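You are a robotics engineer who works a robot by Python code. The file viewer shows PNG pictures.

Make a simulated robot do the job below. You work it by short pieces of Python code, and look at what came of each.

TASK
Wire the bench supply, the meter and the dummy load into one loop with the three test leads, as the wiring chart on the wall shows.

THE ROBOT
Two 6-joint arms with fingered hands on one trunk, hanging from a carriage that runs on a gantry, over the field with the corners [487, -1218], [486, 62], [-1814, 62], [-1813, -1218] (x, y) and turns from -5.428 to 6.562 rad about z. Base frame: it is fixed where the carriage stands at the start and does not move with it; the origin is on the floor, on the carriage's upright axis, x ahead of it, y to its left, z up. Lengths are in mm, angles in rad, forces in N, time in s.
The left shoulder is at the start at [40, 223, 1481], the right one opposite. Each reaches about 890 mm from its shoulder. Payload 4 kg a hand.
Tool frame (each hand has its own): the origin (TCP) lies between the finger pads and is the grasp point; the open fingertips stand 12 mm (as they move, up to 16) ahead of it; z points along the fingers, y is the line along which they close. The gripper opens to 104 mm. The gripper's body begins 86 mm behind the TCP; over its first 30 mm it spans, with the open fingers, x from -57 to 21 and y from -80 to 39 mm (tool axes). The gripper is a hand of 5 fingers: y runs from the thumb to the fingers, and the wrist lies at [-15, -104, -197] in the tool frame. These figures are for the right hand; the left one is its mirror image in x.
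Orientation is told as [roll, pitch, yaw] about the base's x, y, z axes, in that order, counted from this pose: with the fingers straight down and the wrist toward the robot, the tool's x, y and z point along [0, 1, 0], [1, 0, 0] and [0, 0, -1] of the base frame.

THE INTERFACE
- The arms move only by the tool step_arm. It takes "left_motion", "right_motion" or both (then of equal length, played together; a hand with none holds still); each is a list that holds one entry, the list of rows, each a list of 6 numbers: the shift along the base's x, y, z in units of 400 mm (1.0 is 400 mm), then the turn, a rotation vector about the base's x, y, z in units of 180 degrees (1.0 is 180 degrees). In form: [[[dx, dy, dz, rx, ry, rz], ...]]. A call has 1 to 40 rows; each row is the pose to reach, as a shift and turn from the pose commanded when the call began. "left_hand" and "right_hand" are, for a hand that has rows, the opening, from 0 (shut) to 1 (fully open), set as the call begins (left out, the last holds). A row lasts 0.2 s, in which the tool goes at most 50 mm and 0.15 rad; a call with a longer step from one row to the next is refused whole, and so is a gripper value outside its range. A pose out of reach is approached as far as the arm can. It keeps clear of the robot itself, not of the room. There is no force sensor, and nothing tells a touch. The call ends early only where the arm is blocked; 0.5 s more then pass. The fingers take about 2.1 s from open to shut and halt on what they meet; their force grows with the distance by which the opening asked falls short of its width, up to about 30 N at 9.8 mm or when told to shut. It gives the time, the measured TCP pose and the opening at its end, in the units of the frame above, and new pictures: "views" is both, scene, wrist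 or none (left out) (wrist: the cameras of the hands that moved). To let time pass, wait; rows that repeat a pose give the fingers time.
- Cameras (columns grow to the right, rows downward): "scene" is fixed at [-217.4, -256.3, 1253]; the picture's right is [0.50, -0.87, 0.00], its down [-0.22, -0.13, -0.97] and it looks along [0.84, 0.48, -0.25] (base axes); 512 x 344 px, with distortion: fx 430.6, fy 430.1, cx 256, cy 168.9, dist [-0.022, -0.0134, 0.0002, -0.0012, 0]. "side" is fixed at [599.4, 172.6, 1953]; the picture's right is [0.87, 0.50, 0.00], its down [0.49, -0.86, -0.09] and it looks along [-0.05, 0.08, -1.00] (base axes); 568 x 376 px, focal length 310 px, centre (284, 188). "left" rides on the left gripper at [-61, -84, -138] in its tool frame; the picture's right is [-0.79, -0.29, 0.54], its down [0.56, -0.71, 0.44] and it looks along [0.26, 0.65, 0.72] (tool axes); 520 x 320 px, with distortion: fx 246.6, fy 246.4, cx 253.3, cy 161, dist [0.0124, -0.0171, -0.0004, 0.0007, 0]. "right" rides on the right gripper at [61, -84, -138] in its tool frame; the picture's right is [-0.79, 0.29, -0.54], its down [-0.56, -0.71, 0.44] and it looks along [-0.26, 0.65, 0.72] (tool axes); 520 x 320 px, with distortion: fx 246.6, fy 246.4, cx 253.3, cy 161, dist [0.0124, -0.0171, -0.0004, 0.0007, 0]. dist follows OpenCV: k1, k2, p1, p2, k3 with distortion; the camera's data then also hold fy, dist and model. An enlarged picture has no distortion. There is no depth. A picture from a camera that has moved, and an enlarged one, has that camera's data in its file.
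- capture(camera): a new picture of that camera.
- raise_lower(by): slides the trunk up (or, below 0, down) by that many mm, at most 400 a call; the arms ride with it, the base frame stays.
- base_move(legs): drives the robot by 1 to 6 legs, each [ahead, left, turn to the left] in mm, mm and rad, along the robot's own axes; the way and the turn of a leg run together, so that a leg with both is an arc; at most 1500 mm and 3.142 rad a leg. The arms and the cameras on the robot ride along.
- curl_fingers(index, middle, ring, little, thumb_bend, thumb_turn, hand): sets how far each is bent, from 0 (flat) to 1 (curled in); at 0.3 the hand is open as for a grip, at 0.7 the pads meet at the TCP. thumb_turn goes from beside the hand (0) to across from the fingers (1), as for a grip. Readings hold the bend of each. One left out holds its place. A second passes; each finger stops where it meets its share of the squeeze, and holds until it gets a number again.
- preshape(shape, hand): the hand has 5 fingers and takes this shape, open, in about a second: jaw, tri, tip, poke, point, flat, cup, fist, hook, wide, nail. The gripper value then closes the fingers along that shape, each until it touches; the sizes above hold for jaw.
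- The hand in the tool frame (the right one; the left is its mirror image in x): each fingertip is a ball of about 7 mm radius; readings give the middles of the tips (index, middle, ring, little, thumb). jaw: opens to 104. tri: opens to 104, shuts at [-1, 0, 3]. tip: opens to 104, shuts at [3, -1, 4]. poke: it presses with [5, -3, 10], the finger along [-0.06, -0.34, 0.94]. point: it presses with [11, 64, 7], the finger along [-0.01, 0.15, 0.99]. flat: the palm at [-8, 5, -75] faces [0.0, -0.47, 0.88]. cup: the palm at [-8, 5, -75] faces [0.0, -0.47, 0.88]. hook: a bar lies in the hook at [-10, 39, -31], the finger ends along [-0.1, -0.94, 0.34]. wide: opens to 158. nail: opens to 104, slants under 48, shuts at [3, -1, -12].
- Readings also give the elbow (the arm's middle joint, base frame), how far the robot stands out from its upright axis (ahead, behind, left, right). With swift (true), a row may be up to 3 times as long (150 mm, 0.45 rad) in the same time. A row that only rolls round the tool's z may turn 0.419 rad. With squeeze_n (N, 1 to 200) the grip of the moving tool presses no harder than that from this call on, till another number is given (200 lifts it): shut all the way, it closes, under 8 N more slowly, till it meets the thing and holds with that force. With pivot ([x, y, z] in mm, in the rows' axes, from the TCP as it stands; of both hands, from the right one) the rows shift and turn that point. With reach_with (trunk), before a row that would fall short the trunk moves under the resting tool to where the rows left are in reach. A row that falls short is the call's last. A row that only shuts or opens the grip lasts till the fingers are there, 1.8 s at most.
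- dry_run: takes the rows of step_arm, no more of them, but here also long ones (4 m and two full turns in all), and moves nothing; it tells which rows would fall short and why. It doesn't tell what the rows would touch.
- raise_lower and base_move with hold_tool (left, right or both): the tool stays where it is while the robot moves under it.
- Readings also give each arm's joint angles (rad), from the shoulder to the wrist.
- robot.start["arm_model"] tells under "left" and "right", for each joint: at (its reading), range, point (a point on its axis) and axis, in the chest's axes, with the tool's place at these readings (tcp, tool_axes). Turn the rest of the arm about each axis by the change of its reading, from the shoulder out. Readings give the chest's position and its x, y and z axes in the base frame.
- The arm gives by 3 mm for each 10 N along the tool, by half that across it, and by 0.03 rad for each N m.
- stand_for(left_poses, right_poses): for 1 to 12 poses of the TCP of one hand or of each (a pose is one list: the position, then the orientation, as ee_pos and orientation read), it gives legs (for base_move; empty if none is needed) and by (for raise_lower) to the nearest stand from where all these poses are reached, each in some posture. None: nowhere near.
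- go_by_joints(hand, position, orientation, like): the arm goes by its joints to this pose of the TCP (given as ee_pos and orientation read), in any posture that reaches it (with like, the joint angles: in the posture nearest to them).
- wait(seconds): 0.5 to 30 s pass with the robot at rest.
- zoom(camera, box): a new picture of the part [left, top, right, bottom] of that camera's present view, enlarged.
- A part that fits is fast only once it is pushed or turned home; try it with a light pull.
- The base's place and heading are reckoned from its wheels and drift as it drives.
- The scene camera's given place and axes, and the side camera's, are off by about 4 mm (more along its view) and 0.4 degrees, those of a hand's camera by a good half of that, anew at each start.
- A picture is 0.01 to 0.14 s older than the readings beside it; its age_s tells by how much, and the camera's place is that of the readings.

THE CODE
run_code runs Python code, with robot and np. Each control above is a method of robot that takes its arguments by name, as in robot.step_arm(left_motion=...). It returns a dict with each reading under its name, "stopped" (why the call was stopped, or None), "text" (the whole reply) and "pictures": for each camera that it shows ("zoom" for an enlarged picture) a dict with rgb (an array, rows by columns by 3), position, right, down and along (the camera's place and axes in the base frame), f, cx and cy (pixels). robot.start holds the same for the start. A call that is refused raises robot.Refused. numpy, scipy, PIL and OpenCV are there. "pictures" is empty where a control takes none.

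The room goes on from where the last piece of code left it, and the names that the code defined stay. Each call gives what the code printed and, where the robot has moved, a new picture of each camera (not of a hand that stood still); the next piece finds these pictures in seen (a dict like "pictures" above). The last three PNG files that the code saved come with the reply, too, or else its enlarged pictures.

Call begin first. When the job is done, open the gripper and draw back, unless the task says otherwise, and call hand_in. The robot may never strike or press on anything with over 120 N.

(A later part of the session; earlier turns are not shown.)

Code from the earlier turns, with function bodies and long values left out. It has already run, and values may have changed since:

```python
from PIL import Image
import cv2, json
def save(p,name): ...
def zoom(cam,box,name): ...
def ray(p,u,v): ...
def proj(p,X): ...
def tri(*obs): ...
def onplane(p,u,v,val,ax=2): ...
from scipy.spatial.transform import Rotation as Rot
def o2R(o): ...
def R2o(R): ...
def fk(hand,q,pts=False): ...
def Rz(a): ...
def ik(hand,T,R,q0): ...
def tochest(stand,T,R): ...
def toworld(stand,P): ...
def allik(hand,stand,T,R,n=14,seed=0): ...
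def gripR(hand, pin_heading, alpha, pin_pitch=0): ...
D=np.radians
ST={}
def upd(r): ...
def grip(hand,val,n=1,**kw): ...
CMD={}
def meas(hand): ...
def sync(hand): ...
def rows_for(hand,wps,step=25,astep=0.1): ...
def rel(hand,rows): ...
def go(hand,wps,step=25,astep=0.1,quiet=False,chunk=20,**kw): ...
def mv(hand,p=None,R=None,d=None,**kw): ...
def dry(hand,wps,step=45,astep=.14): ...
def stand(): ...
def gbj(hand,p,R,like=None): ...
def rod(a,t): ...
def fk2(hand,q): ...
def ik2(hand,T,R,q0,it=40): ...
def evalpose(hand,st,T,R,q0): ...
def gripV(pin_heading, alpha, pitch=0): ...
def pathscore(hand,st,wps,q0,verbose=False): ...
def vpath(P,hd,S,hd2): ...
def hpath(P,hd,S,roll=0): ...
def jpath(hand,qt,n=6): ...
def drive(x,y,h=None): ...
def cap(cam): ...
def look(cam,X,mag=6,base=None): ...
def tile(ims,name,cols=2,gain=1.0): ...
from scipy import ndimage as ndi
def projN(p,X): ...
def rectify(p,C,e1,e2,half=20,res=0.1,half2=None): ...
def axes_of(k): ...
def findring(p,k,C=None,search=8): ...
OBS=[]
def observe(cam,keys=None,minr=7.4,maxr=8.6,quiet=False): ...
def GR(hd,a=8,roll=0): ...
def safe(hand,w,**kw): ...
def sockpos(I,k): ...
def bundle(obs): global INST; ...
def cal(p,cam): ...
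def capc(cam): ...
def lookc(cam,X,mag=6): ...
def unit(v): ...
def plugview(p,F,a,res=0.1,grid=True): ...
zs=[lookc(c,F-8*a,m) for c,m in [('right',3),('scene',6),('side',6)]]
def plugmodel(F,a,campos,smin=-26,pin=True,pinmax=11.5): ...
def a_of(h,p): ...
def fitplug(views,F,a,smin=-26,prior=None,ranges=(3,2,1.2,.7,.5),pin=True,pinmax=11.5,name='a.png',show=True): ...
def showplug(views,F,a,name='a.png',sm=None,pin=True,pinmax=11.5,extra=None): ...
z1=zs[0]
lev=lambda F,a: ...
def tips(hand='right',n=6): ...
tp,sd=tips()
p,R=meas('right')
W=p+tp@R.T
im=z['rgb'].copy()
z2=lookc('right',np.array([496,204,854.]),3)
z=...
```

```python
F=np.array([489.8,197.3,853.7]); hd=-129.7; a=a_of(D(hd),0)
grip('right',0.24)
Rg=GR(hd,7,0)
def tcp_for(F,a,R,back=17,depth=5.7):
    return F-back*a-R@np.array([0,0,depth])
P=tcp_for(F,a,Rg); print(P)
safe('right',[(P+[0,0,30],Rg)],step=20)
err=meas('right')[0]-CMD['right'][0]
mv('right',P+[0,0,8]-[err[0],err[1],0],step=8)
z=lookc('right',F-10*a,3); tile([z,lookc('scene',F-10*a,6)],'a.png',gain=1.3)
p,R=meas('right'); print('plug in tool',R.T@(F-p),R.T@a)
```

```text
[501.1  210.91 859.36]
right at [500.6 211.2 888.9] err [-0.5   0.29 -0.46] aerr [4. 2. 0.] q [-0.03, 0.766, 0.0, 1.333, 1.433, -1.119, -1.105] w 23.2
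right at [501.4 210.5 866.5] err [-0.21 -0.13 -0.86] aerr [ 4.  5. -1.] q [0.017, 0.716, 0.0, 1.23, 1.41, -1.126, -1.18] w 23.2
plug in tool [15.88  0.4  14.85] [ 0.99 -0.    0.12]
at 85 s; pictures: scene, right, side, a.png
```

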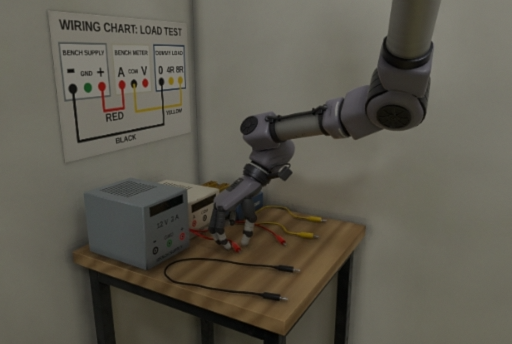

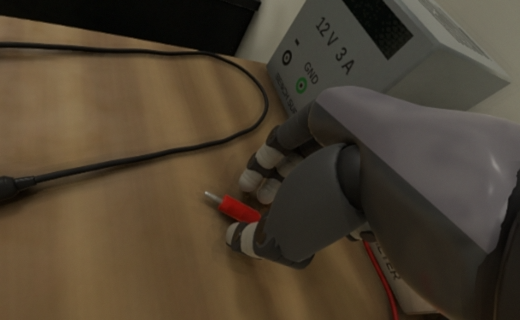

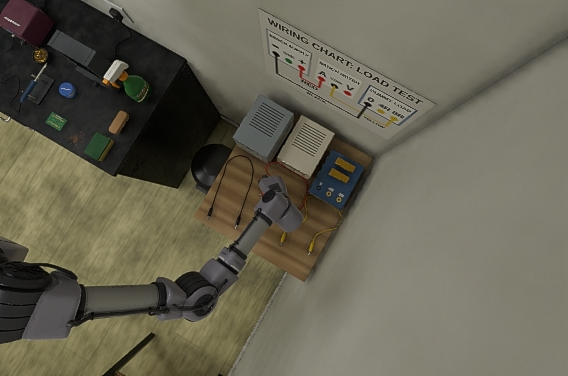

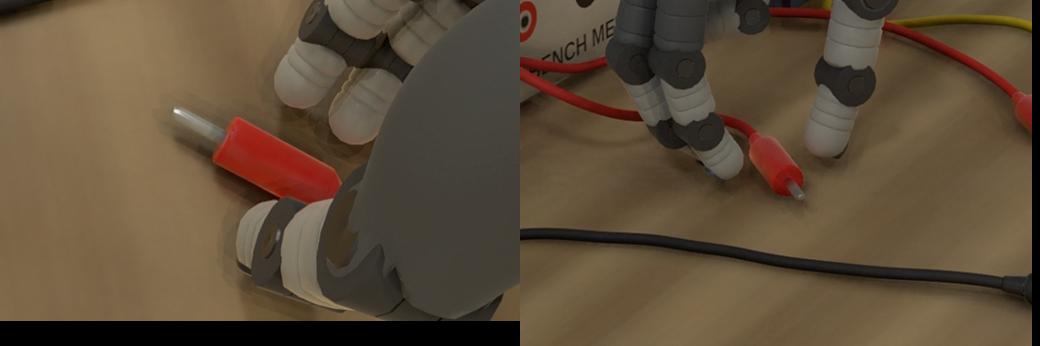

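```python
def rep(hand='right'):
    p,R=meas(hand); e=p-CMD[hand][0]; ea=Rot.from_matrix(R@CMD[hand][1].T).as_rotvec()*1000
    t=np.array(ST[hand+'_fingertips'])
    print('cmd',CMD[hand][0],'err',e,'a',ea.round(),'w',ST[hand+'_gripper_width'],'I',t[0],'M',t[1],'T',t[4])
mv('right',d=[0,0,-3],quiet=True); rep()
for i in range(7):
    mv('right',d=[0,0,-1],quiet=True); rep()
    if meas('right')[0][2]-CMD['right'][0][2]>1.2: break
tile([lookc('right',F-10*a,3),lookc('scene',F-10*a,6)],'a.png',gain=1.3)
```

```text
cmd [501.61 210.63 864.36] err [-1.11  1.17 -2.36] a [4. 2. 1.] w 23.2 I [ 7.1 19.5  3.4] M [-9.8 18.7  3.7] T [ -0.3 -20.3   2.2]
cmd [501.61 210.63 863.36] err [-1.41  1.47 -1.66] a [4. 2. 1.] w 23.2 I [ 7.1 19.5  3.4] M [-9.9 18.9  2.9] T [ -0.3 -20.3   2.2]
cmd [501.61 210.63 862.36] err [-1.21  1.27 -0.76] a [ 6.  3. -1.] w 23.6 I [ 7.1 19.5  3.4] M [-9.9 18.9  2.9] T [ -0.3 -20.3   2.2]
cmd [501.61 210.63 861.36] err [-1.31  1.57  0.34] a [3. 4. 1.] w 24.2 I [ 7.1 19.5  3.4] M [-9.9 18.9  2.9] T [  0.4 -21.4   2.9]
cmd [501.61 210.63 860.36] err [-2.11  0.47  1.94] a [5. 5. 1.] w 24.0 I [ 7.1 19.5  3.4] M [-10.4  19.    4.2] T [  0.4 -21.4   2.9]
at 88 s; pictures: scene, right, side, a.png
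```

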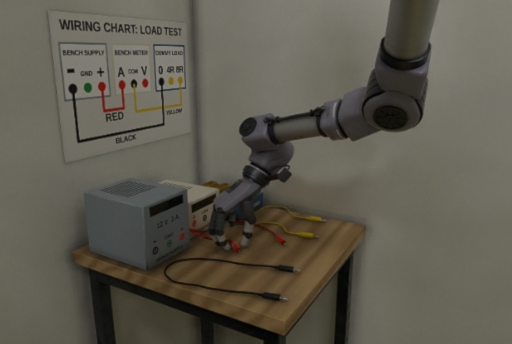

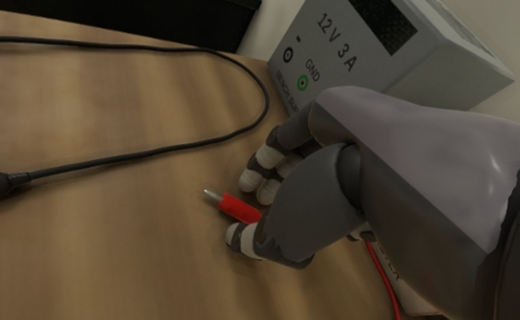

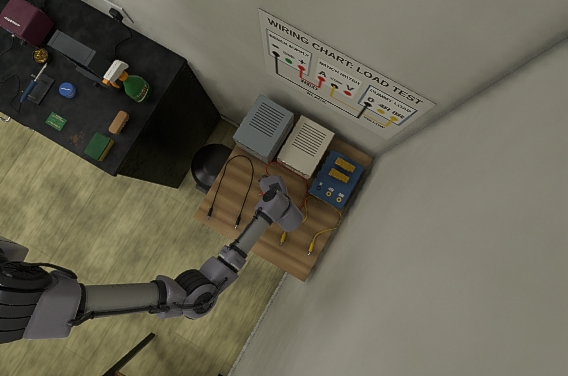

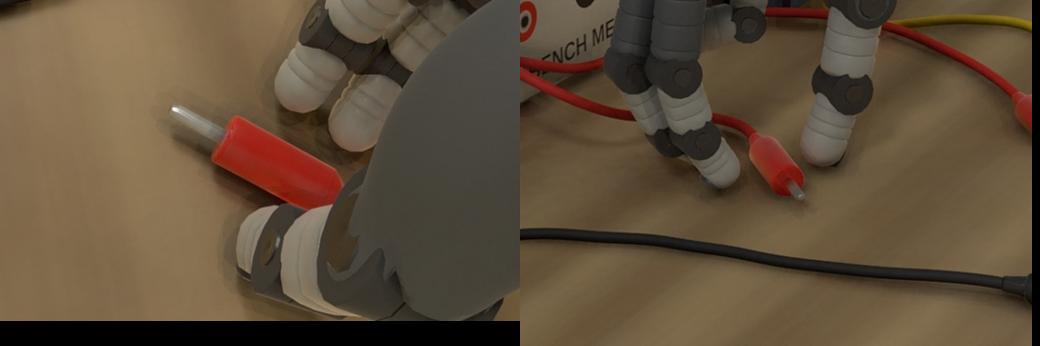

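```python
mv('right',d=[0.5,-0.5,2.4],quiet=True); rep()
grip('right',0.0,n=3,squeeze_n=20); upd(robot.wait(seconds=1)); rep()
i1=[lookc('right',F-10*a,3),lookc('scene',F-10*a,6)]
mv('right',d=[0,0,20],step=6,quiet=True); upd(robot.wait(seconds=1)); rep()
i2=[lookc('right',F-10*a+[0,0,20],3),lookc('scene',F-10*a+[0,0,20],6)]
tile(i1+i2,'a.png',gain=1.3)
```

```text
cmd [502.11 210.13 862.76] err [0.89 0.77 0.34] a [4. 3. 1.] w 23.6 I [ 7.1 19.5  3.4] M [-9.9 19.9  4.4] T [  0.4 -21.4   2.9]
cmd [502.11 210.13 862.76] err [1.09 0.67 0.24] a [-1. -3. -2.] w 6.1 I [5.8 8.4 4.8] M [-10.4   9.8   2.8] T [ 0.  -8.9  2.3]
cmd [502.11 210.13 882.76] err [-1.11  0.37 -1.66] a [-1. -3. -2.] w 4.0 I [5.8 8.4 4.8] M [-9.4  9.2  2.8] T [ 0.6 -8.3  2.7]
at 93 s; pictures: scene, right, side, a.png
```

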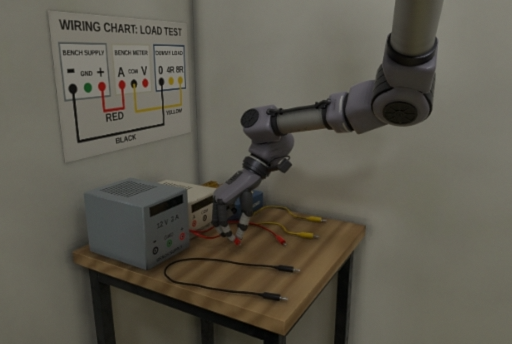

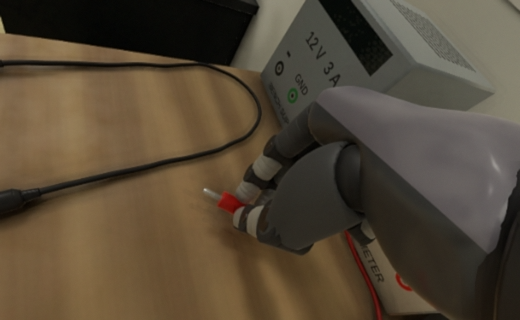

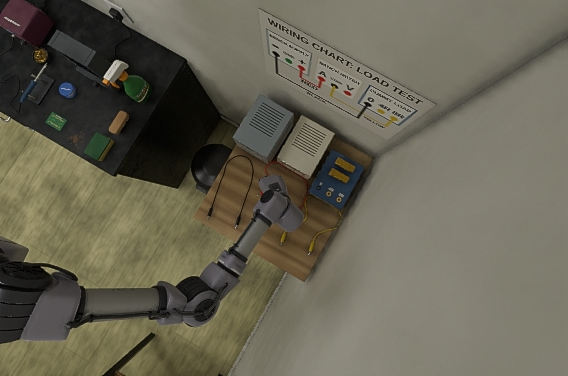

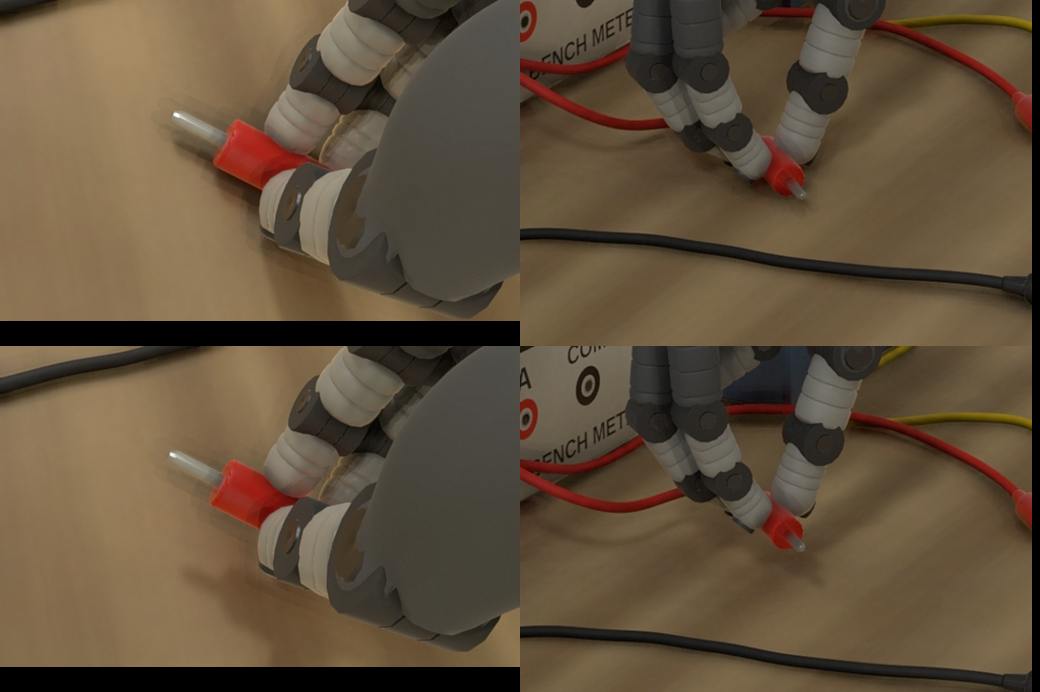

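```python
p,R=meas('right')
v=[lookc('right',F-5*a+[0,0,18],5),lookc('scene',F-5*a+[0,0,18],6)]
F1,a1=fitplug(v,F+[0,0,17],a,smin=-7,ranges=(2,1.5,1,.7,.5))
print('in tool',R.T@(F1-p),R.T@a1,'axis at TCP',R.T@(F1-17*a1-p))
mv('right',d=[0,0,-17.5],step=6,quiet=True); rep()
grip('right',0.24); upd(robot.wait(seconds=.5)); rep()
tile([lookc('right',F-10*a,3),lookc('scene',F-10*a,6)],'b.png',gain=1.3)
```

```text
F [490.93 197.02 871.87] head -126.3 pitch -0.5 tip [482.64 185.74 871.75] inl 0.77
in tool [15.56 -0.87 11.2 ] [ 0.99 -0.06  0.13] axis at TCP [-1.26  0.16  9.  ]
cmd [502.11 210.13 865.26] err [-1.71 -0.93  0.04] a [-3. -2. -2.] w 4.0 I [5.8 8.4 4.8] M [-9.4  9.2  2.8] T [ 0.6 -8.3  2.7]
cmd [502.11 210.13 865.26] err [-1.51 -0.73  0.34] a [-1. -3. -2.] w 26.4 I [ 6.5 19.5  4.6] M [-9.8 18.8  3. ] T [ -0.3 -20.1   2.5]
at 97 s; pictures: scene, right, side, a.png, b.png
```

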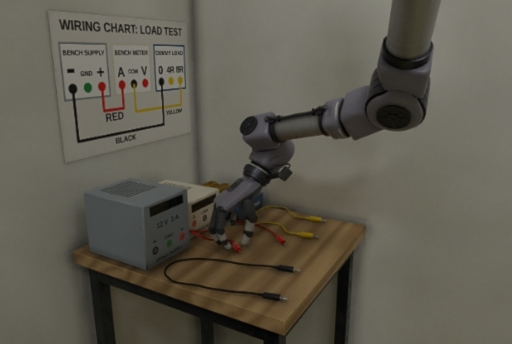

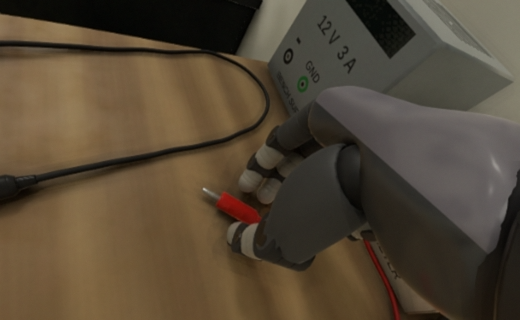

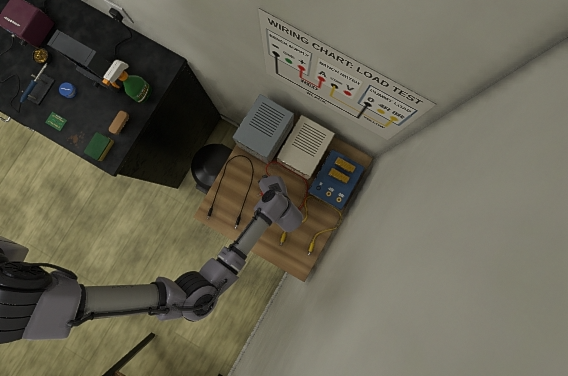

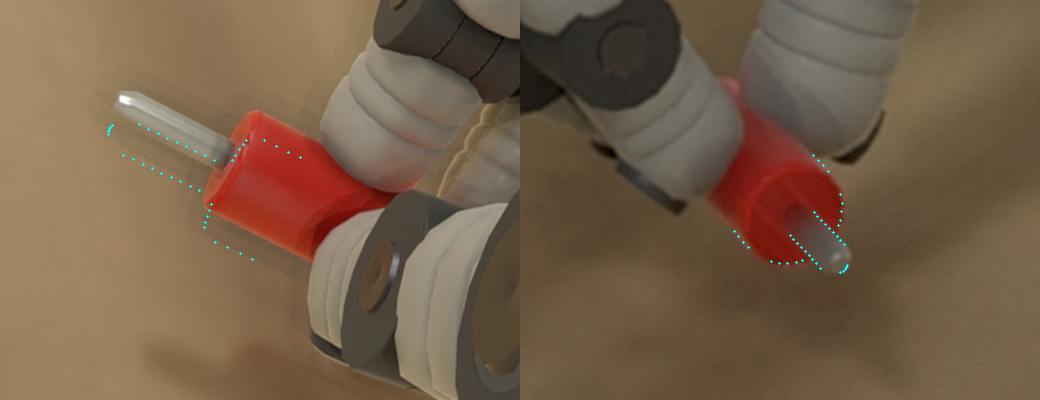

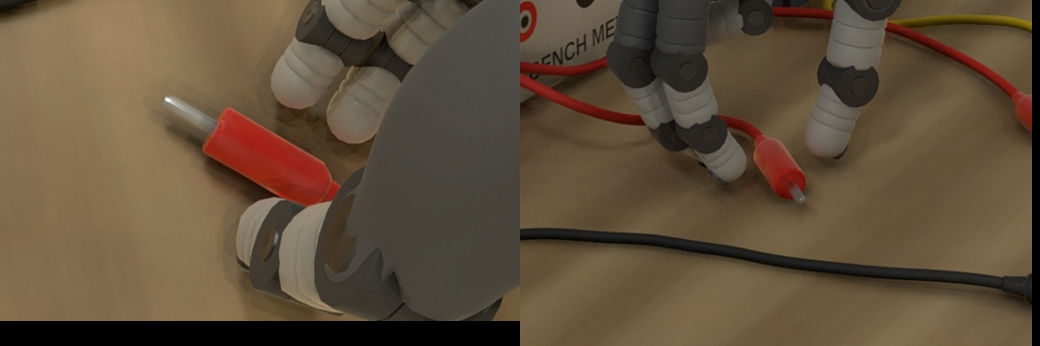

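```python
def coarse(views,F,a,smin=-26,dpos=(5,5,5),dang=(10,10),prior=None,n=6000,pin=True,pinmax=11.5,seed=0):
    rng=np.random.default_rng(seed); F=np.array(F,float); a=unit(a); data=[]
    sm=smin if isinstance(smin,(list,tuple)) else [smin]*len(views)
    for z,s_ in zip(views,sm):
        px=z['f']/np.linalg.norm(F-z['position']); sg=max(1,.35*px)
        L=np.log(z['rgb'].astype(float)+15); m=L.mean(-1,keepdims=True); C=np.concatenate([2.5*(L-m),m],-1)
        gx=ndi.gaussian_filter(C,(sg,sg,0),order=(0,1,0))*sg*2.5; gy=ndi.gaussian_filter(C,(sg,sg,0),order=(1,0,0))*sg*2.5
        P,N=plugmodel(F,a,z['position'],s_,pin,pinmax); n2=projN(z,P+.5*N)-projN(z,P); n2/=np.linalg.norm(n2,axis=1)[:,None]
        data.append((z,P-F,n2,(gx*gx).sum(-1),(gx*gy).sum(-1),(gy*gy).sum(-1)))
    if abs(a[2])<.8: e1=np.array([0,0,1.]); e2=unit(np.cross(a,e1))
    else: e1=np.array([1.,0,0]); e2=np.array([0,1.,0])
    def score(X):
        Q=Rot.from_rotvec(X[:,3:4]*e1+X[:,4:5]*e2).as_matrix(); s=np.zeros(len(X))
        for z,P,n2,xx,xy,yy in data:
            uv=projN(z,F+X[:,None,:3]+np.einsum('nij,pj->npi',Q,P)); u=np.clip(np.rint(uv[...,0]).astype(int),0,xx.shape[1]-1); v=np.clip(np.rint(uv[...,1]).astype(int),0,xx.shape[0]-1)
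            g=np.sqrt(np.clip(xx[v,u]*n2[:,0]**2+2*xy[v,u]*n2[:,0]*n2[:,1]+yy[v,u]*n2[:,1]**2,0,None)); s+=np.tanh(g/.5).mean(1)
        return s,Q
    lim=np.r_[dpos,np.radians(dang)]; X=rng.uniform(-1,1,(n*3,5))*lim; s,Q=score(X)
    for sc in [.2,.12,.07,.04,.02]:
        top=X[np.argsort(-s)[:100]]; X=np.clip(np.vstack([top,top[rng.integers(0,100,n)]+rng.normal(0,1,(n,5))*lim*sc]),-lim,lim); s,Q=score(X)
    i=s.argmax(); return F+X[i,:3],Q[i]@a
F1,a1=coarse(v,F+[0,0,18],a,smin=-7)
F1,a1=fitplug(v,F1,a1,smin=-7,ranges=(.8,.6,.5))
print('in tool',R.T@(F1-p),R.T@a1,'axis at TCP',R.T@(F1-17*a1-p))
```

```text
F [488.6  197.29 873.77] head -125.8 pitch 3.7 tip [480.42 185.97 874.69] inl 0.83
in tool [17.07  1.09  9.45] [ 1.   -0.07  0.06] axis at TCP [0.13 2.27 8.51]
at 97 s; pictures: a.png
```

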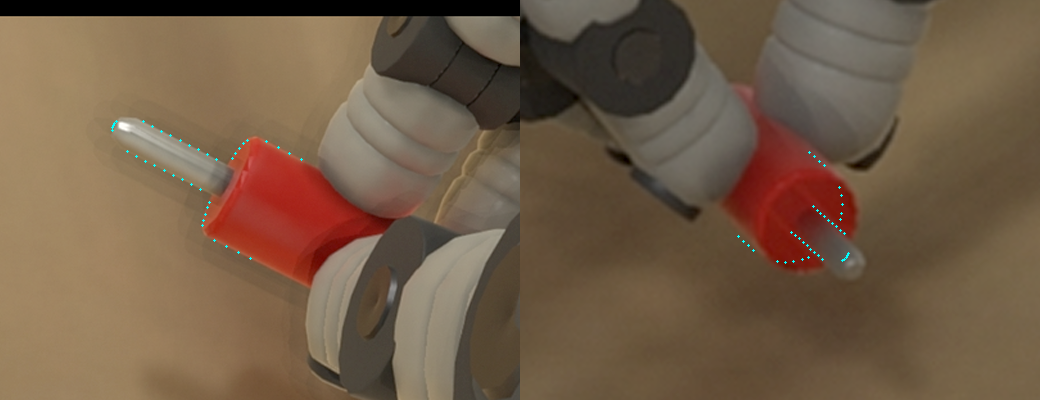

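```python
ZP=853.8
def locate(F,hd,cam='right',mag=3,dpos=8,dang=15,name='a.png',smin=-26,views=None):
    F=np.array(F,float); F[2]=ZP; a=a_of(D(hd),0)
    v=views or [lookc(cam,F-10*a,mag)]
    F,a=coarse(v,F,a,smin,dpos=(dpos,dpos,.01),dang=(dang,.01))
    F,a=fitplug(v,F,a,smin,prior=lambda F,a:[a[2]*100,(F[2]-ZP)*5],ranges=(.8,.6,.5),name=name)
    return F,a,float(np.degrees(np.arctan2(a[1],a[0])))
mv('right',d=[0,0,35],quiet=True)
upd(robot.preshape(shape='nail',hand='right')); grip('right',0.22); upd(robot.wait(seconds=.5)); rep()
F,a,hd=locate(F,hd)
Rg=GR(hd,0,0); P=F-21*a; P[2]=862
safe('right',[(P+[0,0,20],Rg),(P,Rg)],step=12); rep()
F,a,hd=locate(F,hd,smin=-14,name='b.png')
tile([lookc('right',F-10*a,3),lookc('scene',F-10*a,6)],'c.png',gain=1.3)
```

```text
cmd [502.11 210.13 900.26] err [ 0.19  0.47 -0.46] a [-1. -3. -2.] w 24.2 I [  7.4  18.4 -12.4] M [-10.1  -2.9 -47. ] T [  1.5 -18.8 -14.3]
F [486.31 195.25 853.8 ] head -132.5 pitch -0.0 tip [476.86 184.92 853.8 ] inl 0.91
right at [500.6 210.9 861.8] err [ 0.11  0.16 -0.2 ] aerr [ 2.  1. -3.] q [-0.094, 0.716, 0.0, 1.368, 1.326, -0.951, -1.103] w 24.2
cmd [500.49 210.74 862.  ] err [ 0.11  0.16 -0.2 ] a [ 2.  1. -3.] w 24.2 I [  7.4  18.4 -12.4] M [-10.1  -2.9 -47. ] T [  1.5 -18.8 -14.3]
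F [486.38 196.   853.8 ] head -132.6 pitch 0.0 tip [476.91 185.69 853.8 ] inl 0.86
at 102 s; pictures: scene, right, side, a.png, b.png, c.png
```

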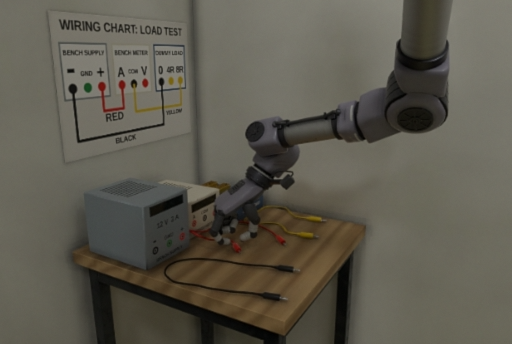

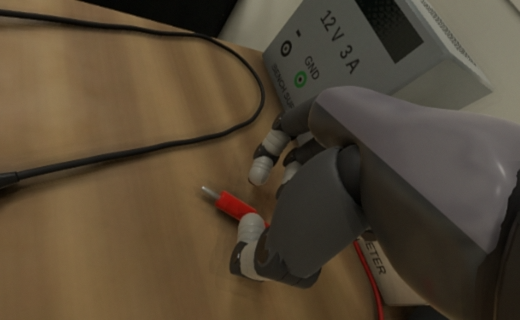

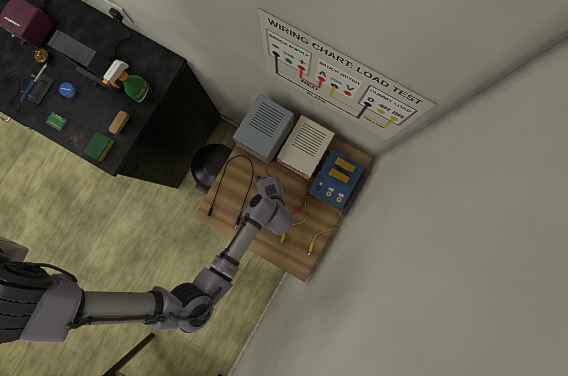

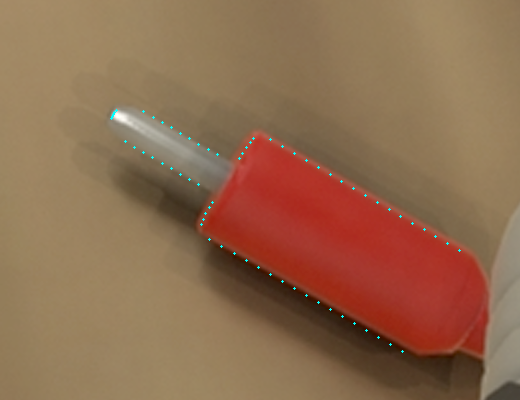

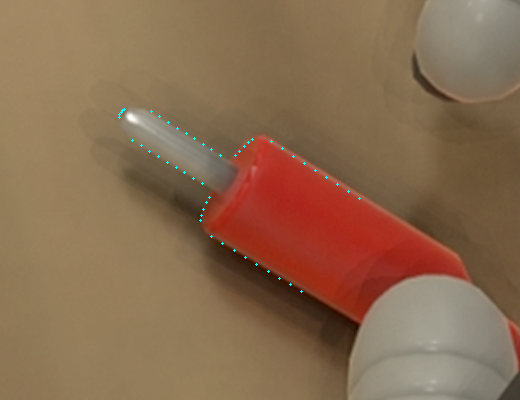

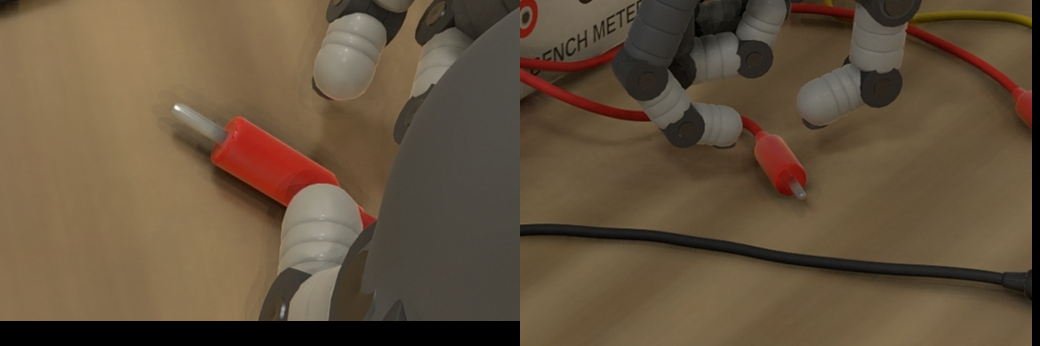

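```python
def touch(z0,zmin,thr=1.3,st=1.0):
    p=CMD['right'][0].copy(); p[2]=z0; mv('right',p,step=6,quiet=True); rep()
    while CMD['right'][0][2]>zmin:
        mv('right',d=[0,0,-st],quiet=True); rep()
        if meas('right')[0][2]-CMD['right'][0][2]>thr: break
touch(849,839)
i0=[lookc('right',F-10*a,3),lookc('scene',F-10*a,6)]
grip('right',0.0,n=1,squeeze_n=5); upd(robot.wait(seconds=1.5)); rep()
i1=[lookc('right',F-10*a,3),lookc('scene',F-10*a,6)]
mv('right',d=[0,0,20],step=6,quiet=True); upd(robot.wait(seconds=1)); rep()
i2=[lookc('right',F-10*a+[0,0,20],3),lookc('scene',F-10*a+[0,0,20],6)]
tile(i0+i1+i2,'a.png',gain=1.3)
```

```text
cmd [500.49 210.74 849.  ] err [-2.39  0.56 -0.9 ] a [ 2.  1. -3.] w 24.2 I [  7.4  18.4 -12.4] M [-10.1  -2.9 -47. ] T [  1.5 -18.8 -14.3]
cmd [500.49 210.74 848.  ] err [-1.19  0.16  0.5 ] a [ 1. -1. -3.] w 24.2 I [  7.4  18.4 -12.4] M [-10.1  -2.9 -47. ] T [  1.5 -18.8 -14.3]
cmd [500.49 210.74 847.  ] err [-0.19 -0.04 -1.2 ] a [ 1. -1. -3.] w 24.2 I [  7.4  18.4 -12.4] M [-10.1  -2.9 -47. ] T [  1.5 -18.8 -14.3]
cmd [500.49 210.74 846.  ] err [-0.19 -0.14 -0.2 ] a [ 1. -1. -3.] w 24.2 I [  7.4  18.4 -12.4] M [-10.1  -2.9 -47. ] T [  1.5 -18.8 -14.3]
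cmd [500.49 210.74 845.  ] err [-0.09  0.16 -0.4 ] a [ 1. -1. -3.] w 23.9 I [  7.4  18.4 -12.4] M [-10.1  -2.9 -47. ] T [  1.5 -18.8 -14.3]
cmd [500.49 210.74 844.  ] err [0.01 0.06 0.5 ] a [ 2.  1. -3.] w 24.0 I [  7.4  18.4 -12.4] M [-10.1  -2.9 -47. ] T [  1.5 -18.8 -14.3]
cmd [500.49 210.74 843.  ] err [0.11 0.16 1.3 ] a [ 1.  2. -3.] w 23.9 I [  7.4  18.4 -12.4] M [-10.1  -2.9 -47. ] T [  1.4 -19.2 -13.9]
cmd [500.49 210.74 842.  ] err [-0.19  0.56  2.4 ] a [ 1.  2. -3.] w 23.3 I [  6.5  16.7 -12.3] M [-10.1  -2.9 -47. ] T [  0.9 -19.3 -12.6]
cmd [500.49 210.74 842.  ] err [-1.09  2.46  2.8 ] a [ 2.  1. -3.] w 8.8 I [  6.9   7.4 -13. ] M [-10.   -3.7 -56.9] T [  1.  -13.6 -14.6]
cmd [500.49 210.74 862.  ] err [-0.49  0.46 -0.1 ] a [ 1. -1. -3.] w 7.0 I [  7.3   7.5 -11.5] M [ -9.6  -2.3 -56.8] T [  2.2 -13.1 -12.9]
at 110 s; pictures: scene, right, side, a.png
```

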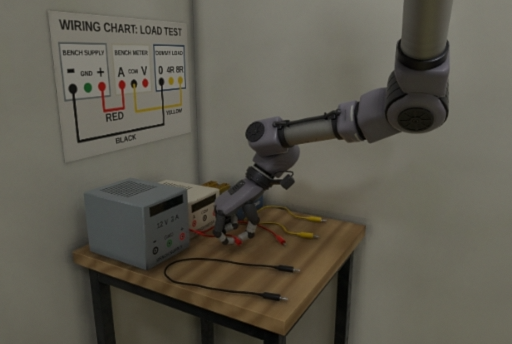

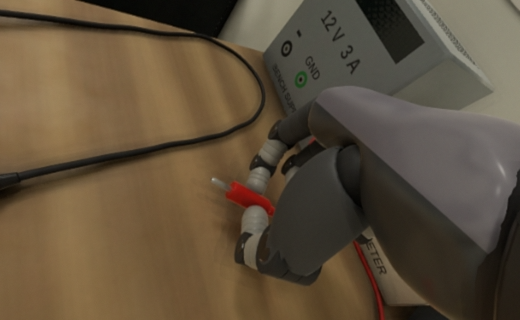

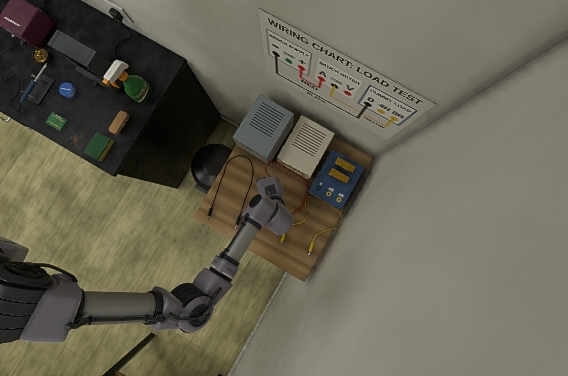

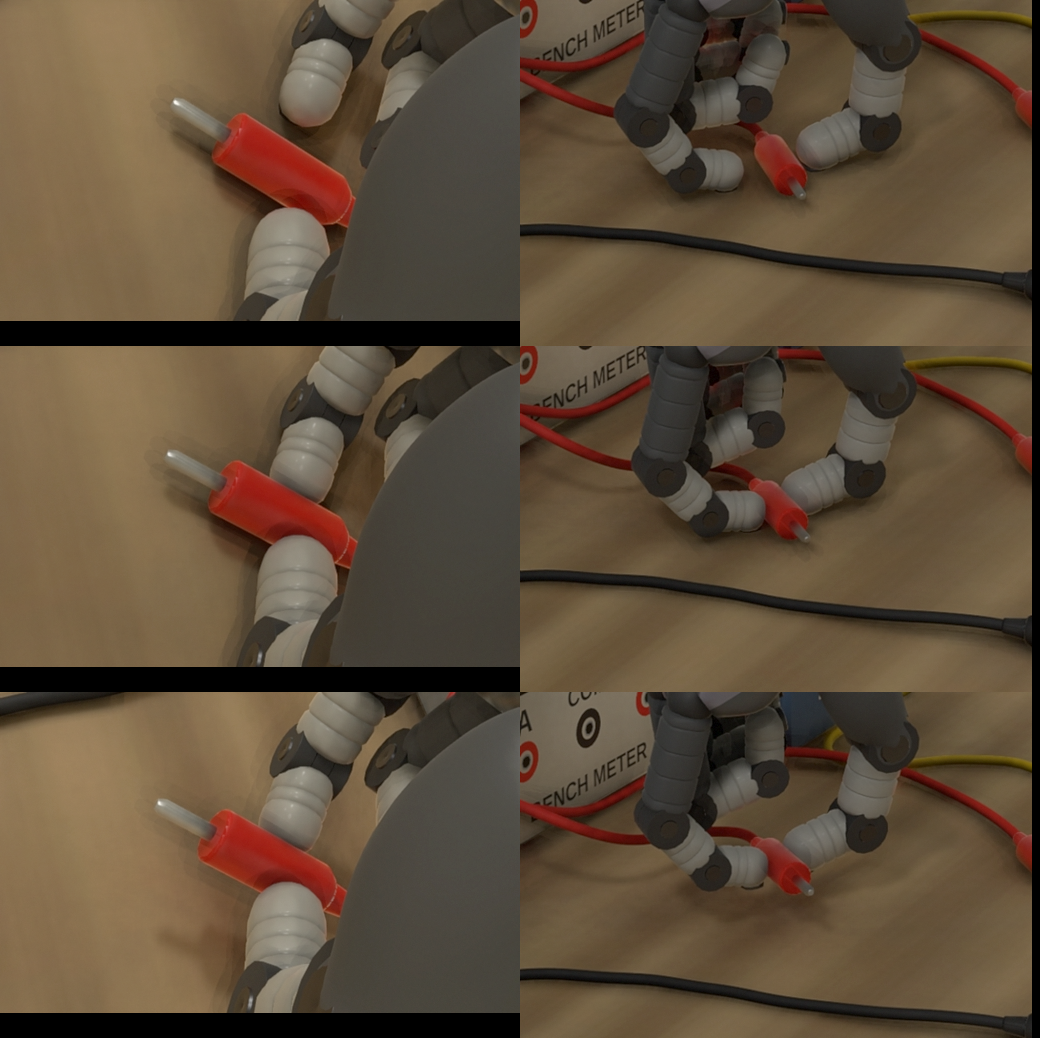

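```python
HELD={}
def held():
    p,R=meas('right'); return p+R@HELD['F'],R@HELD['a']
def fitheld(cams=('right','scene'),search=True,smin=-10,name='a.png',dpos=4,dang=12,pinmax=11.5,pin=True,store=True,ranges=(.8,.6,.5)):
    p,R=meas('right'); F,a=held(); v=[lookc(c,F-3*a,4.5 if c=='right' else 6) for c in cams]
    if search: F,a=coarse(v,F,a,smin,dpos=(dpos,)*3,dang=(dang,dang),pinmax=pinmax,pin=pin)
    t=np.array(ST['right_fingertips']); c=p+R@((t[0]+t[4])/2)
    def prior(F,a):
        dv=c-F; dv=dv-(dv@a)*a; return dv*(.15 if len(cams)>1 else .4)
    F,a=fitplug(v,F,a,smin,ranges=ranges,name=name,prior=prior,pinmax=pinmax,pin=pin)
    Ft,at=R.T@(F-p),R.T@a; cc=(t[0]+t[4])/2
    print('in tool F',Ft,'a',at.round(3),'pinch',cc,'behind F',round((Ft-cc)@at,1),'off axis',(cc-Ft)-((cc-Ft)@at)*at)
    if store: HELD['F']=Ft; HELD['a']=at
    HELD['v']=v
    return F,a
HELD['F']=np.array([21,-3,-13.]); HELD['a']=np.array([1.,0,0])
fitheld(name='a.png')
grip('right',0.0,n=1,squeeze_n=15); upd(robot.wait(seconds=1.5)); rep()
fitheld(name='b.png')
```

```text
F [487.66 193.35 874.15] head -125.0 pitch 3.8 tip [479.64 181.92 875.09] inl 0.7
in tool F [ 21.47  -3.02 -12.27] a [ 0.99 -0.13 -0.07] pinch [  4.75  -2.8  -12.2 ] behind F 16.6 off axis [-0.34 -1.97 -1.06]
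cmd [500.49 210.74 862.  ] err [-0.49  0.36 -0.1 ] a [ 1. -1. -3.] w 5.4 I [  7.5   6.6 -13. ] M [-10.6  -3.  -58.2] T [ -2.4 -12.3 -12.6]
F [491.77 192.48 874.47] head -113.1 pitch 4.9 tip [486.3  179.65 875.67] inl 0.84
in tool F [ 19.26  -6.56 -12.59] a [ 0.94 -0.33 -0.09] pinch [  2.55  -2.85 -12.8 ] behind F 16.9 off axis [-0.84 -1.94 -1.68]
at 112 s; pictures: scene, side, a.png, b.png
```

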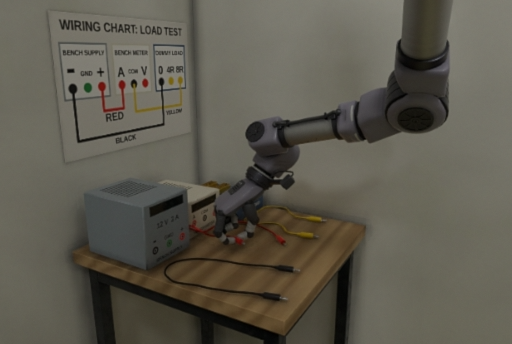

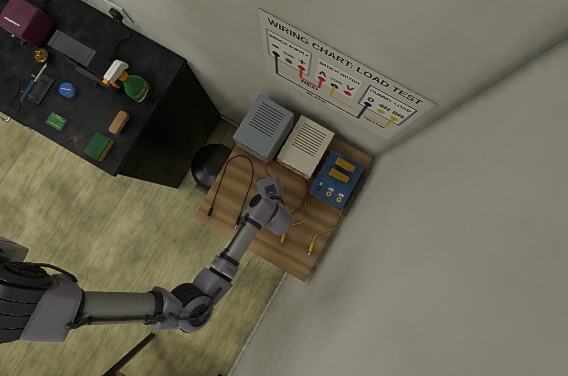

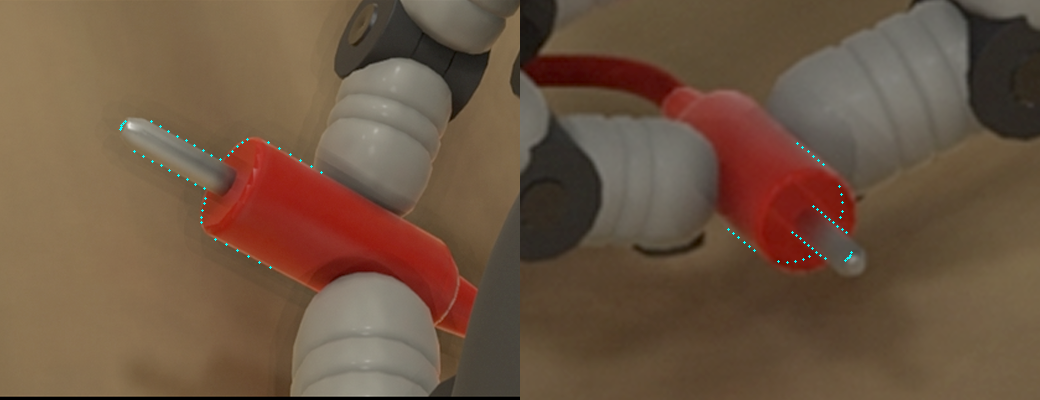

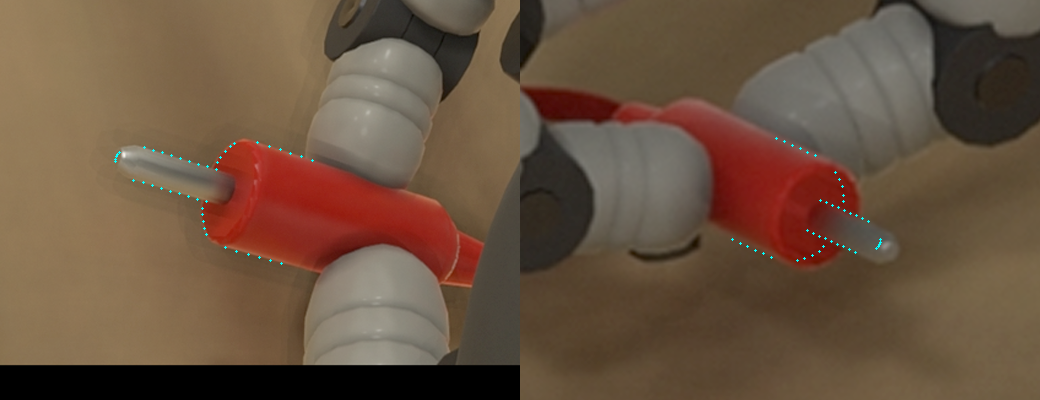

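```python
for i in range(2):
    upd(robot.wait(seconds=3)); rep(); fitheld(cams=('right',),name='a.png',dpos=2,dang=8,store=False)
print(ST['right_bend'],ST['right_fingertips'])
```

```text
cmd [500.49 210.74 862.  ] err [-0.49  0.36 -0.1 ] a [ 1. -1. -3.] w 5.4 I [  7.5   6.6 -13. ] M [-10.2  -2.6 -58.8] T [ -1.3 -12.2 -12.5]
F [491.63 190.81 877.41] head -114.4 pitch 8.3 tip [485.92 178.19 879.43] inl 0.69
in tool F [ 20.57  -7.59 -15.53] a [ 0.94 -0.31 -0.15] pinch [  3.1   -2.8  -12.75] behind F 18.3 off axis [-0.28 -0.9   0.11]
cmd [500.49 210.74 862.  ] err [-0.49  0.36 -0.1 ] a [ 1. -1. -3.] w 5.0 I [  6.    6.8 -12.1] M [-10.2  -2.6 -58.8] T [  1.3 -11.7 -13.9]
F [491.3  193.91 877.58] head -120.2 pitch 10.2 tip [484.36 182.01 880.05] inl 0.71
in tool F [ 18.52  -5.25 -15.7 ] a [ 0.96 -0.21 -0.18] pinch [  3.65  -2.45 -13.  ] behind F 15.4 off axis [-0.11 -0.46 -0.03]
[0.75, 1.0, 1.0, 1.0, 0.5, 1.0] [[6.0, 6.8, -12.1], [-10.2, -2.6, -58.8], [-26.9, -4.7, -66.0], [-43.3, -6.8, -71.8], [1.3, -11.7, -13.9]]
at 118 s; pictures: scene, side, a.png
```

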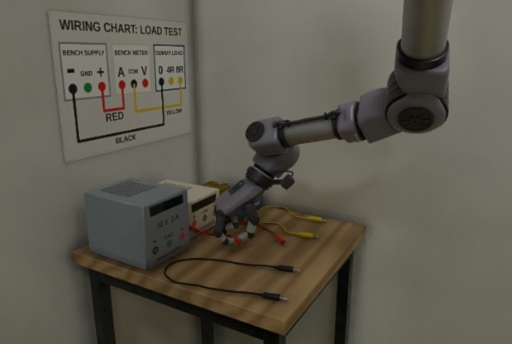

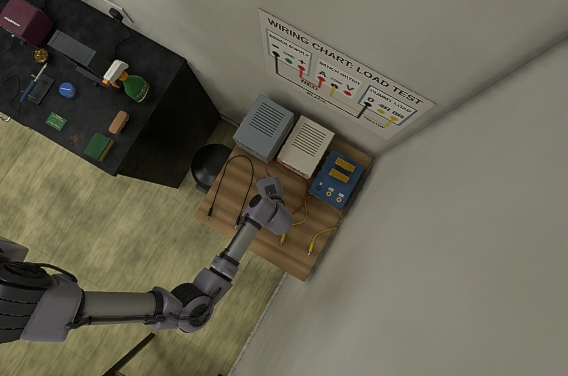

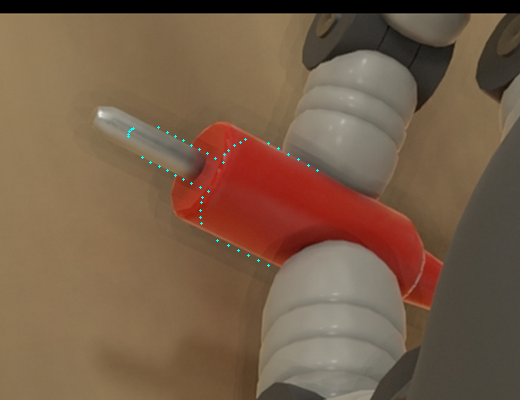

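```python
ims=[]; X0=held()[0]-8*held()[1]
for i in range(6):
    upd(robot.wait(seconds=2)); rep(); ims.append(lookc('right',X0,4))
tile(ims,'a.png',cols=3,gain=1.3)
```

```text
cmd [500.49 210.74 862.  ] err [-0.49  0.36 -0.1 ] a [ 1. -1. -3.] w 4.4 I [  6.    6.8 -12.1] M [-10.2  -2.6 -58.8] T [  1.3 -11.9 -12.5]
cmd [500.49 210.74 862.  ] err [-0.49  0.36 -0.1 ] a [ 1. -1. -3.] w 4.7 I [  6.    6.8 -12.1] M [-10.2  -2.6 -58.8] T [ -0.6 -11.9 -14.2]
cmd [500.49 210.74 862.  ] err [-0.49  0.36 -0.1 ] a [ 1. -1. -3.] w 4.8 I [  6.    6.8 -12.1] M [-10.2  -2.6 -58.8] T [ -0.4 -11.6 -14.5]
cmd [500.49 210.74 862.  ] err [-0.49  0.36 -0.1 ] a [ 1. -1. -3.] w 4.8 I [  6.    6.8 -12.1] M [-10.2  -2.6 -58.8] T [ -0.4 -11.6 -14.5]
cmd [500.49 210.74 862.  ] err [-0.49  0.36 -0.1 ] a [ 1. -1. -3.] w 4.7 I [  6.    6.8 -12.1] M [-10.2  -2.6 -58.8] T [  0.5 -12.2 -13.2]
cmd [500.49 210.74 862.  ] err [-0.49  0.36 -0.1 ] a [ 1. -1. -3.] w 4.7 I [  6.    6.8 -12.1] M [-10.2  -2.6 -58.8] T [  0.5 -12.2 -13.2]
at 131 s; pictures: scene, side, a.png
```

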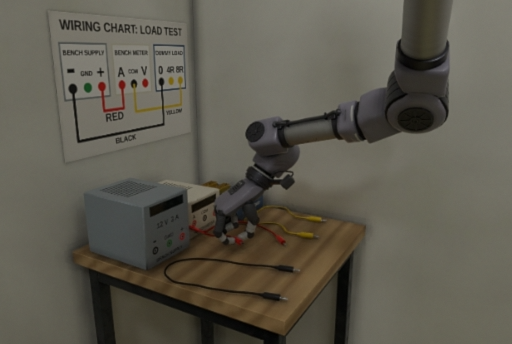

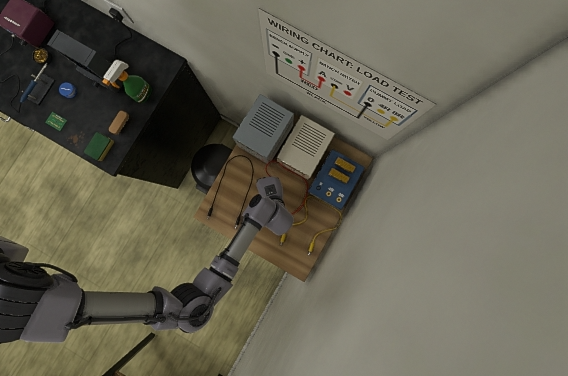

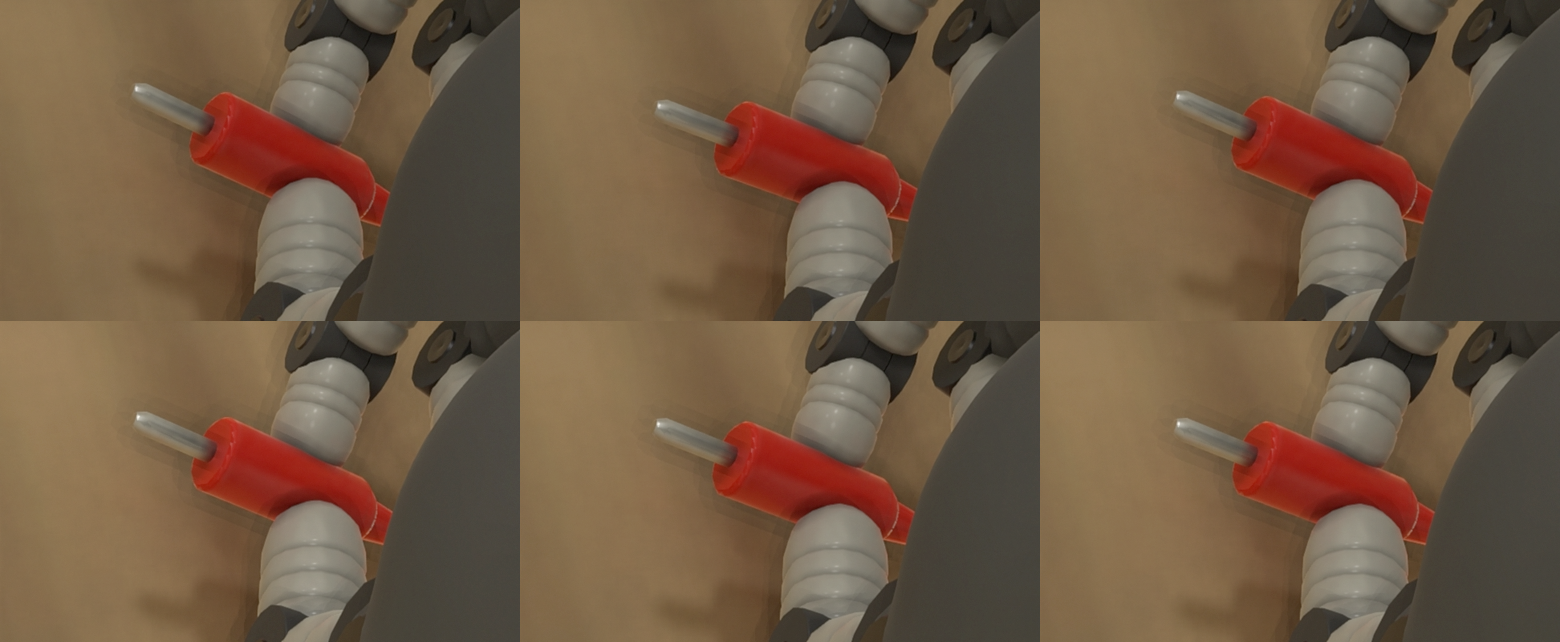

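```python
CT=unit([6,20.5,0.5]); MT=np.array([3.5,-2.3,-12.9])
def toolaxis(alpha,side=1):
    f0=unit(np.array([1.,0,0])-CT[0]*CT); d0=np.cross(f0,CT)
    return np.cos(D(alpha))*f0*side+np.sin(D(alpha))*d0
def Rpick(hd,alpha,side=1,roll=0):
    aw=a_of(D(hd),0); cw=np.cross([0,0,-1.],aw)*side; at=toolaxis(alpha,side)
    R=np.array([aw,cw,np.cross(aw,cw)]).T@np.array([at,CT,np.cross(at,CT)])
    return Rot.from_rotvec(aw*D(roll)).as_matrix()@R
mv('right',d=[0,0,-16.5],step=6,quiet=True); rep()
grip('right',0.24); upd(robot.wait(seconds=.5))
mv('right',d=[0,0,40],step=10,quiet=True); rep()
F,a,hd=locate([490,195,ZP],-122,dang=20)
Rg=Rpick(hd,22); print(Rg, R2o(Rg))
P=F-17*a+[0,0,3.4]-Rg@MT; print(P)
safe('right',[(P+[0,0,40],Rg),(P+[0,0,14],Rg)],step=12); rep()
F,a,hd=locate(F,hd,smin=-14,name='b.png')
tile([lookc('right',F-10*a,3),lookc('scene',F-10*a+[0,0,15],4)],'c.png',gain=1.3)
```

```text
cmd [500.49 210.74 845.5 ] err [-0.69  1.16  0.9 ] a [-1.  1. -3.] w 4.7 I [  6.    6.8 -12.1] M [-10.2  -2.6 -58.8] T [  0.5 -12.2 -13.2]
cmd [500.49 210.74 885.5 ] err [0.61 0.26 0.4 ] a [ 1. -1. -3.] w 26.1 I [  7.8  19.  -12.1] M [-10.1  -4.1 -47.1] T [  1.  -20.1 -12.9]
F [486.86 193.6  853.8 ] head -132.2 pitch 0.0 tip [477.46 183.23 853.8 ] inl 0.91
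[[-0.81 -0.53 -0.26]
 [-0.47  0.84 -0.26]
 [ 0.36 -0.08 -0.93]] [0.37 0.08 2.13]
[496.47 206.46 843.76]
right at [495.9 207.7 855.4] err [-0.57  1.24 -2.36] aerr [1. 4. 4.] q [0.093, 0.684, 0.0, 1.089, 1.405, -1.155, -0.862] w 26.1
cmd [496.47 206.46 857.76] err [-0.57  1.24 -2.36] a [1. 4. 4.] w 26.1 I [  7.8  19.  -12.1] M [-10.1  -4.1 -47.1] T [  1.  -20.1 -12.9]
F [486.51 194.73 853.8 ] head -132.4 pitch -0.0 tip [477.07 184.39 853.8 ] inl 1.0
at 137 s; pictures: scene, right, side, a.png, b.png, c.png
```

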